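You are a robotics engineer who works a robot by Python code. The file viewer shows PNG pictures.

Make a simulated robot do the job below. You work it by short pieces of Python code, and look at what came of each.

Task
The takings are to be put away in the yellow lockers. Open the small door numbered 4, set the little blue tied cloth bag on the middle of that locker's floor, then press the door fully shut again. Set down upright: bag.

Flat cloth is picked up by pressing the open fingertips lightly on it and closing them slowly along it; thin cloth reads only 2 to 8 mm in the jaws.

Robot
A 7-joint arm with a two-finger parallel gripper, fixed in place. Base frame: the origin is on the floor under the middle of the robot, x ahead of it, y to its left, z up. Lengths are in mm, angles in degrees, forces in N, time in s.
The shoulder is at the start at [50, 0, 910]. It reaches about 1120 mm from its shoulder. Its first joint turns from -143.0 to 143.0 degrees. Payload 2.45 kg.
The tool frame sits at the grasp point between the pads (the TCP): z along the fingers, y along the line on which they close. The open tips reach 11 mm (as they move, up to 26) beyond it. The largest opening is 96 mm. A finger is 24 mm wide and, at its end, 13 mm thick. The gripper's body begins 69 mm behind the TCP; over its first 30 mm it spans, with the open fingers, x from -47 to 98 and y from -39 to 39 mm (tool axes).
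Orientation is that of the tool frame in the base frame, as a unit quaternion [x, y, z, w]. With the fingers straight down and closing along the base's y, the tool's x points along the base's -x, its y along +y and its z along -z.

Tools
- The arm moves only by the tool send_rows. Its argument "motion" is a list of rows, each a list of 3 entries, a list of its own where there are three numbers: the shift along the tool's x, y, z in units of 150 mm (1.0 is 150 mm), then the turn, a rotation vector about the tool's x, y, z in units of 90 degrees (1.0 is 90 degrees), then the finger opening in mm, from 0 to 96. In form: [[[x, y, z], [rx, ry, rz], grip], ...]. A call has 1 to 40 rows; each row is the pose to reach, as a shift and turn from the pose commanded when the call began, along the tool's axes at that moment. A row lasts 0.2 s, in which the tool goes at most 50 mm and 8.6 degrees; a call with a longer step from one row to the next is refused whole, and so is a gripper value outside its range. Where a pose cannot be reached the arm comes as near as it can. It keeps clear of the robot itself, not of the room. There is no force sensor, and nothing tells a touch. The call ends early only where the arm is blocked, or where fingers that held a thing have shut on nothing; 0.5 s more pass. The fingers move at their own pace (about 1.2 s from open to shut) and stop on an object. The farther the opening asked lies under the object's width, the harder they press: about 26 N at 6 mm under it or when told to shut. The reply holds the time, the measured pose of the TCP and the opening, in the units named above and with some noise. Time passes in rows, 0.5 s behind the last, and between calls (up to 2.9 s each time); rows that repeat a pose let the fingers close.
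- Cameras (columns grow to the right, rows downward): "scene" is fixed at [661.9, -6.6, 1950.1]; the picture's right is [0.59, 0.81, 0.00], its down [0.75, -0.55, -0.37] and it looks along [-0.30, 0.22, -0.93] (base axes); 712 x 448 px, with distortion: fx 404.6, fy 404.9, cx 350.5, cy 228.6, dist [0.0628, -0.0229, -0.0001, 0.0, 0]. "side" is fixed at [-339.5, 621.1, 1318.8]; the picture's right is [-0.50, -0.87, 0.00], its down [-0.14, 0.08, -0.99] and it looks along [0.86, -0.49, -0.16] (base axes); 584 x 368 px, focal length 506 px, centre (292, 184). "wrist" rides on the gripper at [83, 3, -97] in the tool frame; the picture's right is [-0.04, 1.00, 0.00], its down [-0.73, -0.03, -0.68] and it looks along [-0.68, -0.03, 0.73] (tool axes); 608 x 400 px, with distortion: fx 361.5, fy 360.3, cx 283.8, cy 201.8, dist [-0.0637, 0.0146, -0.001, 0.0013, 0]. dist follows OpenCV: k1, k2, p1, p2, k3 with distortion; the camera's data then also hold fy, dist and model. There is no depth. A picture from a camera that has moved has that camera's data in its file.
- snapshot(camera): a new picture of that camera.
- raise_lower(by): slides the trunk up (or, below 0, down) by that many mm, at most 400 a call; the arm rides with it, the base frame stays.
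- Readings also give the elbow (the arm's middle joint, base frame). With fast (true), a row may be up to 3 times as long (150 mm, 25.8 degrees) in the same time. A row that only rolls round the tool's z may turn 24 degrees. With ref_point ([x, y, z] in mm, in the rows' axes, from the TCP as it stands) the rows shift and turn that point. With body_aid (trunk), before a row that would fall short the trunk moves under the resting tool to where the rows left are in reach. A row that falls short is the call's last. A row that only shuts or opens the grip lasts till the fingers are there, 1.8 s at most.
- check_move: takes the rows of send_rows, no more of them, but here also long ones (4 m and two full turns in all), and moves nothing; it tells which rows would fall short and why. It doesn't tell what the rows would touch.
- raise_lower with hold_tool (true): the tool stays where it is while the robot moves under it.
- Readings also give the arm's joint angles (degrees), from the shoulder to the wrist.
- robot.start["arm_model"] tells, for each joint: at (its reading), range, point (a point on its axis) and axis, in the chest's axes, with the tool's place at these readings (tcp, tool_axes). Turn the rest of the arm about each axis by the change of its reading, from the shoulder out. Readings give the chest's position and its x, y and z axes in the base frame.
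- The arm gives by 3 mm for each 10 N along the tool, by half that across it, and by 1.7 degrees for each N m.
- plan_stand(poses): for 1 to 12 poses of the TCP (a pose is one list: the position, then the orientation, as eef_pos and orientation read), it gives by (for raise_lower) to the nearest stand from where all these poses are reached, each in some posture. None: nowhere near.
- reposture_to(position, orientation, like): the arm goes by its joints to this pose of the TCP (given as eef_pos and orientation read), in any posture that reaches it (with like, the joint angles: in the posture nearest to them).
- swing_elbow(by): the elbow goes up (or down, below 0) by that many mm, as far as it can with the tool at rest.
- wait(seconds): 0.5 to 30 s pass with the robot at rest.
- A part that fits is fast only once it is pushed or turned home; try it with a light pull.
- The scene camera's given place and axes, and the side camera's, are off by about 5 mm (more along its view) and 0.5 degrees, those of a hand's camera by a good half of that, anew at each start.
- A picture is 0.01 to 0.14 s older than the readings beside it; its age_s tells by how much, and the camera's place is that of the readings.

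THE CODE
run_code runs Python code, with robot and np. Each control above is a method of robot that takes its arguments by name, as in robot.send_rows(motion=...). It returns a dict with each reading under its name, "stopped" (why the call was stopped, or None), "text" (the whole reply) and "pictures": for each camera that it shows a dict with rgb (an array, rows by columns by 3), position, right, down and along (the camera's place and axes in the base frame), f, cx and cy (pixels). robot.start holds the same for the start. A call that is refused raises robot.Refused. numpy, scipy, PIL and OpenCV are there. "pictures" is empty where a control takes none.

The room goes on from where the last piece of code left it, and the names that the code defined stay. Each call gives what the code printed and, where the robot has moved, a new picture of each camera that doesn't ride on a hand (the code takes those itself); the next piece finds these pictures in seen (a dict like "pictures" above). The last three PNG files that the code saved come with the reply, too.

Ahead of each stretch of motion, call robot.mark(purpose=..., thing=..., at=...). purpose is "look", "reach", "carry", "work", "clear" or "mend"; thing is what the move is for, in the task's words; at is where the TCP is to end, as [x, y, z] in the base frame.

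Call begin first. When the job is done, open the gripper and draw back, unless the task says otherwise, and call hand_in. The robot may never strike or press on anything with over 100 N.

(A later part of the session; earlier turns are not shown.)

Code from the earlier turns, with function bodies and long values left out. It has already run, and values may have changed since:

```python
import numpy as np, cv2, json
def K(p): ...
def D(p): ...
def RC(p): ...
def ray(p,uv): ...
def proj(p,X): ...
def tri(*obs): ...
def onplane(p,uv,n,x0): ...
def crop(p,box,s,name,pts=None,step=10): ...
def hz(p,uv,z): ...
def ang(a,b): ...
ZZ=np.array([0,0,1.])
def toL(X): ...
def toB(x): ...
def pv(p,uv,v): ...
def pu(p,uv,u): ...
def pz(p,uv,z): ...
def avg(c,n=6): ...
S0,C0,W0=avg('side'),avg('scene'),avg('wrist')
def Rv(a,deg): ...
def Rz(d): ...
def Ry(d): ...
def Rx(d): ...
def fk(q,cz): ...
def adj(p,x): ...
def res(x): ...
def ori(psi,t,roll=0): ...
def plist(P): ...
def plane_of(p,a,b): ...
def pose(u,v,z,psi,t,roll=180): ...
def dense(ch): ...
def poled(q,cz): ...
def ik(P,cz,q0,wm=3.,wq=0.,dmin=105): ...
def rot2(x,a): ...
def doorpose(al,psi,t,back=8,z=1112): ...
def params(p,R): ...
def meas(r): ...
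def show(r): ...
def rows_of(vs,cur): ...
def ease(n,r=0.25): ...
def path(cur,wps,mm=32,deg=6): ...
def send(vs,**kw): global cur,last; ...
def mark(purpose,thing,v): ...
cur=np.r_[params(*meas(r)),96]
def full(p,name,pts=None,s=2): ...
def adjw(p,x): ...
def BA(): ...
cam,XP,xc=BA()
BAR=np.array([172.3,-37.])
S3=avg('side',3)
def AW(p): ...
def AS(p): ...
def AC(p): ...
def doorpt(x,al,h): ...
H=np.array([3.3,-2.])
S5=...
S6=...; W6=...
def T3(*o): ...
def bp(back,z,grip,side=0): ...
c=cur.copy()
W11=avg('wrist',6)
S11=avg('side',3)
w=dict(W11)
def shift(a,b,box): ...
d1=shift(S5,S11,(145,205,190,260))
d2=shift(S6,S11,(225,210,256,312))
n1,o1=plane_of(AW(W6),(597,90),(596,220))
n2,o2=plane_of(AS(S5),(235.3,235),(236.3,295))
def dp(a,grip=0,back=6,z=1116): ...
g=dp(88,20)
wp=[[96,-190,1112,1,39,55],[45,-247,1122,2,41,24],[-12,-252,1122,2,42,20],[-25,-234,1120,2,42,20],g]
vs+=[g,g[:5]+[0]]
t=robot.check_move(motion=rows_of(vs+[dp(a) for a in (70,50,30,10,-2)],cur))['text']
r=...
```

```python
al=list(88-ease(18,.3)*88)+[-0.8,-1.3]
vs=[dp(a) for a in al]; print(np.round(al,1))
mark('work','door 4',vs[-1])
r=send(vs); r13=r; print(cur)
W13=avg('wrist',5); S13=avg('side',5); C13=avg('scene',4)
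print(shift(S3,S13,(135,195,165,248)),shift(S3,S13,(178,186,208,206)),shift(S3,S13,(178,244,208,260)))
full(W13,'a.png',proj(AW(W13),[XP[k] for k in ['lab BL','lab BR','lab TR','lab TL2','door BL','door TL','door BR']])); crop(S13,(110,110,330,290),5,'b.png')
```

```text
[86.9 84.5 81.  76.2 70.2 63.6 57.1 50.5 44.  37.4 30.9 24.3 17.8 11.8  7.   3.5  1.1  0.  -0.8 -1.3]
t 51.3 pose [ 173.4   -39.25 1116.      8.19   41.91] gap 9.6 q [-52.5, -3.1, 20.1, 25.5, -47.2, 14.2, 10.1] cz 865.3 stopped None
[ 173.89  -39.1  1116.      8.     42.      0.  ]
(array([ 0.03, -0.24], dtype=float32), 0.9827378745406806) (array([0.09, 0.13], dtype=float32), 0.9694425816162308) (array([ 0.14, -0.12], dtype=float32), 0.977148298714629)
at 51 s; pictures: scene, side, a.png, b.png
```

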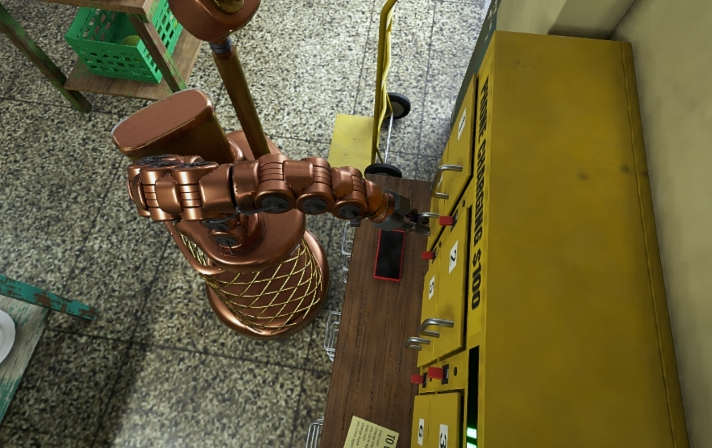

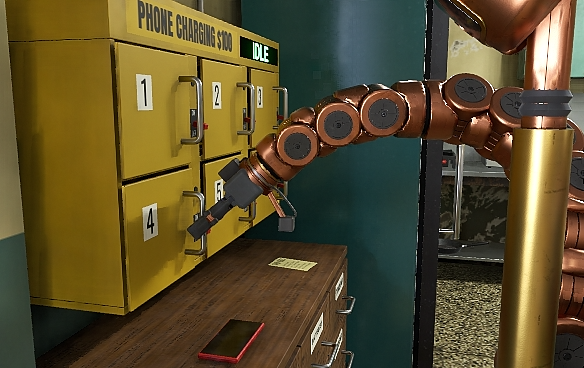

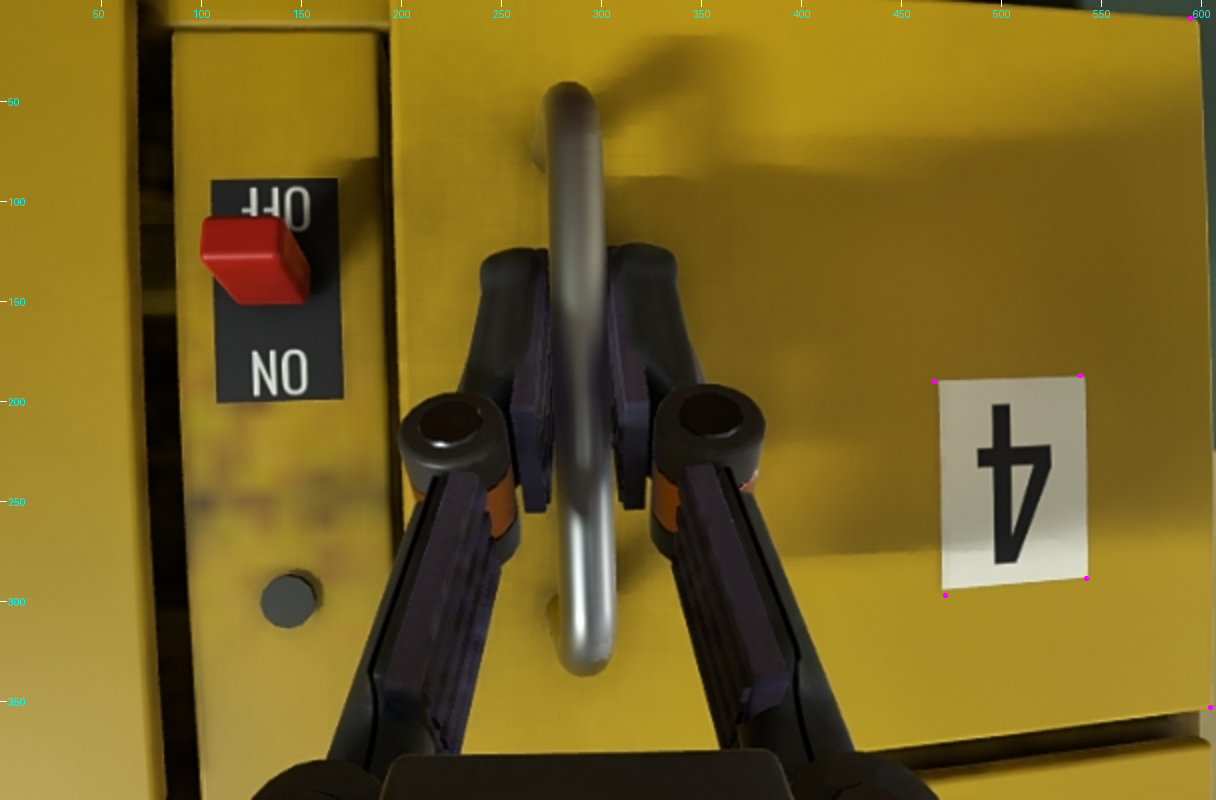

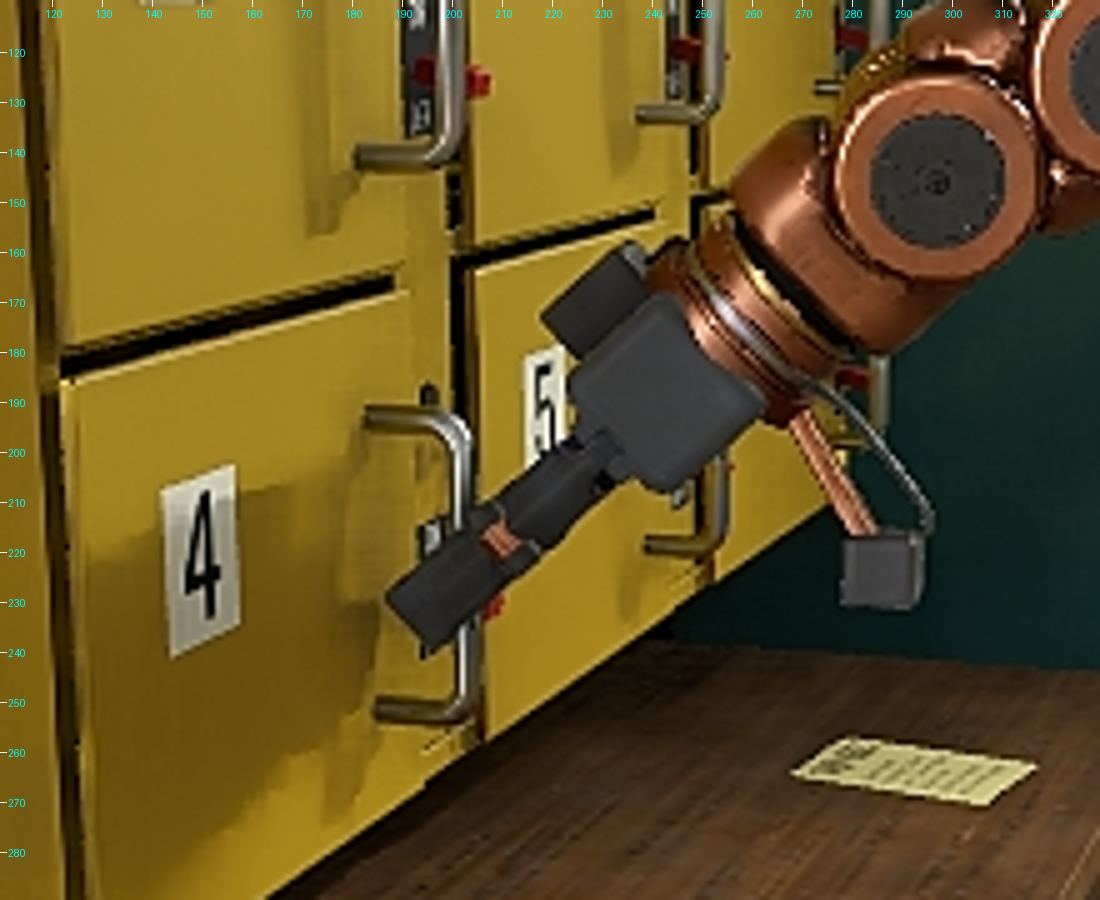

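```python
c=cur.copy(); c1=c.copy(); c1[1]+=1.6; c2=c.copy(); c2[1]+=3.2
mark('work','door 4',c2)
r=send([c1,c2]); print(cur)
S14=avg('side',5)
print(shift(S13,S14,(178,186,208,206)),shift(S13,S14,(178,244,208,260)),shift(S0,S14,(178,186,208,206)))
```

```text
t 51.9 pose [ 173.47  -39.18 1116.      8.15   42.19] gap 9.6 q [-52.7, -3.0, 20.1, 25.4, -47.1, 14.3, 10.1] cz 865.3 stopped None
[ 173.89  -35.9  1116.      8.     42.      0.  ]
(array([-0.19, -0.04], dtype=float32), 0.9488541180079723) (array([0.06, 0.04], dtype=float32), 0.9801546600519643) (array([-0.09, -0.06], dtype=float32), 0.9735852501078042)
at 52 s; pictures: scene, side
```

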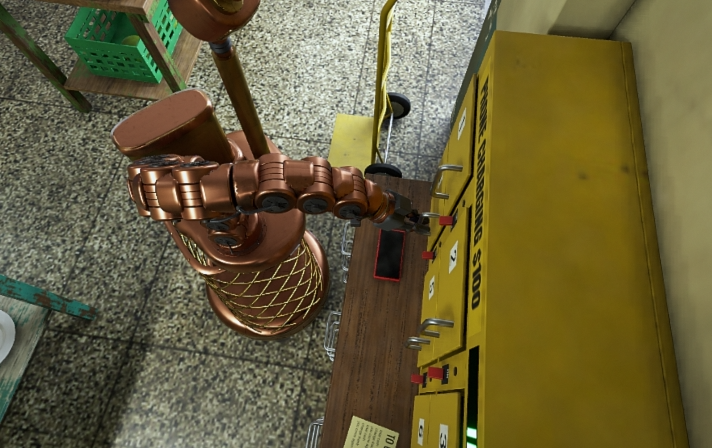

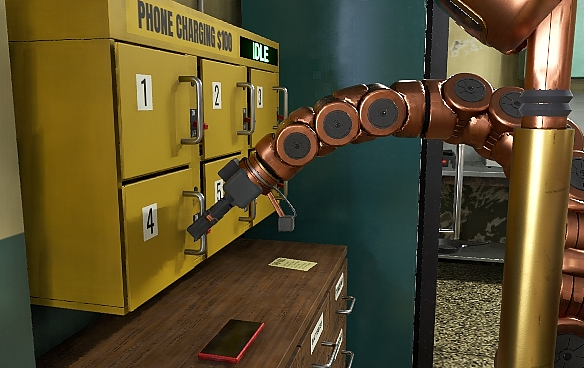

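```python
c=cur.copy(); c[5]=26
vs=[c]+list(path(c,[[180,-80,1126,8,42,28],[188,-165,1160,6,42,80]],mm=24))
t=robot.check_move(motion=rows_of(vs,cur))['text']; print(t)
if t.startswith('every row'):
    mark('clear','door 4',vs[-1])
    r=send(vs)
    W15=avg('wrist',5); S15=avg('side',6); C15=avg('scene',6)
    print('door',shift(S0,S15,(135,195,165,248)),shift(S0,S15,(178,186,212,260)),shift(C0,C15,(410,205,440,240)))
    print('phone',shift(S0,S15,(190,312,272,366)))
    full(W15,'a.png'); crop(S15,(90,50,330,330),4,'b.png')
```

```text
every row is in reach
t 54.6 pose [ 187.78 -166.21 1159.6     6.25   41.9 ] gap 80.4 q [-46.3, -9.3, 21.2, 27.8, -45.4, 18.1, 10.9] cz 865.3 stopped None
door (array([ 0.02, -0.01], dtype=float32), 0.996413022788586) (array([ 0.01, -0.01], dtype=float32), 0.9910374896230929) (array([-0.04, -0.03], dtype=float32), 0.9970470473780573)
phone (array([-0.01,  0.02], dtype=float32), 0.9992566060243909)
at 55 s; pictures: scene, side, a.png, b.png
```

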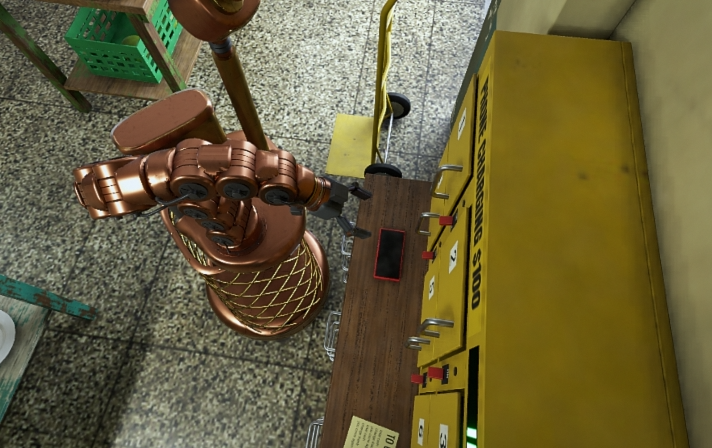

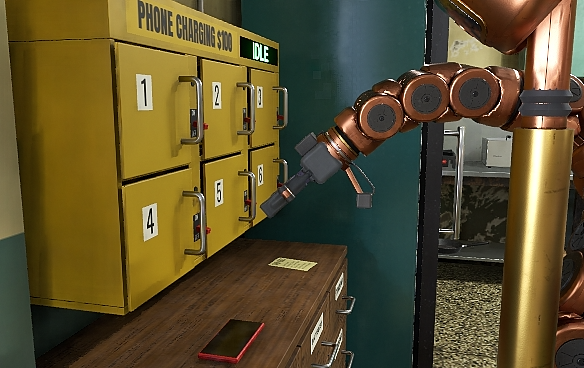

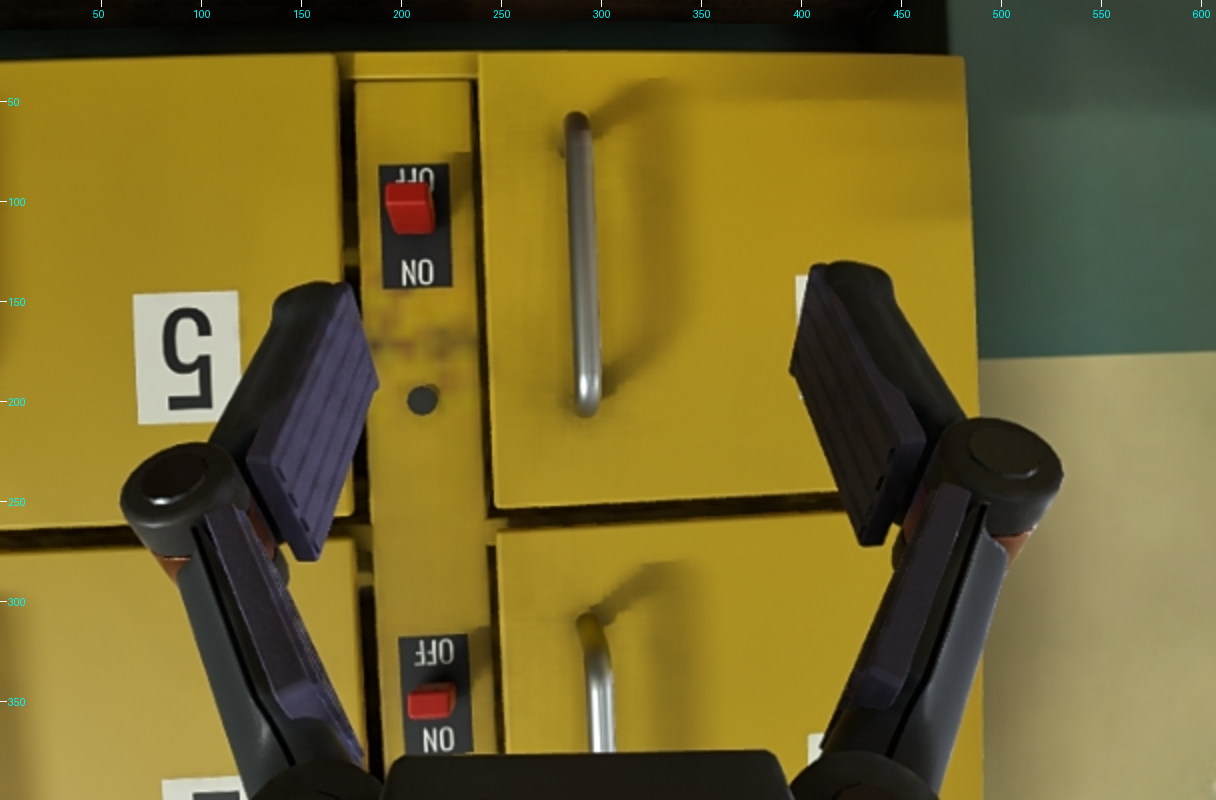

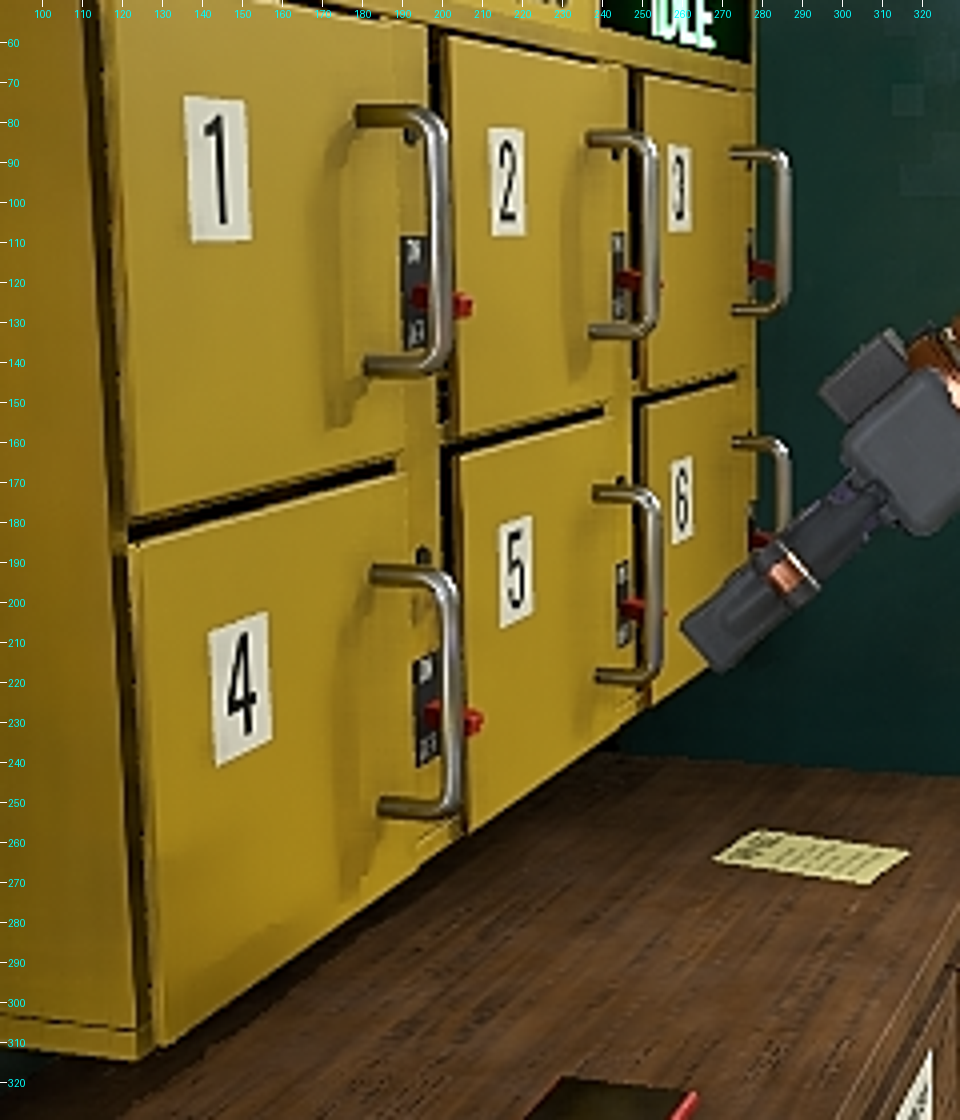

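Request:
hand_in()

```text
Handed in.
```

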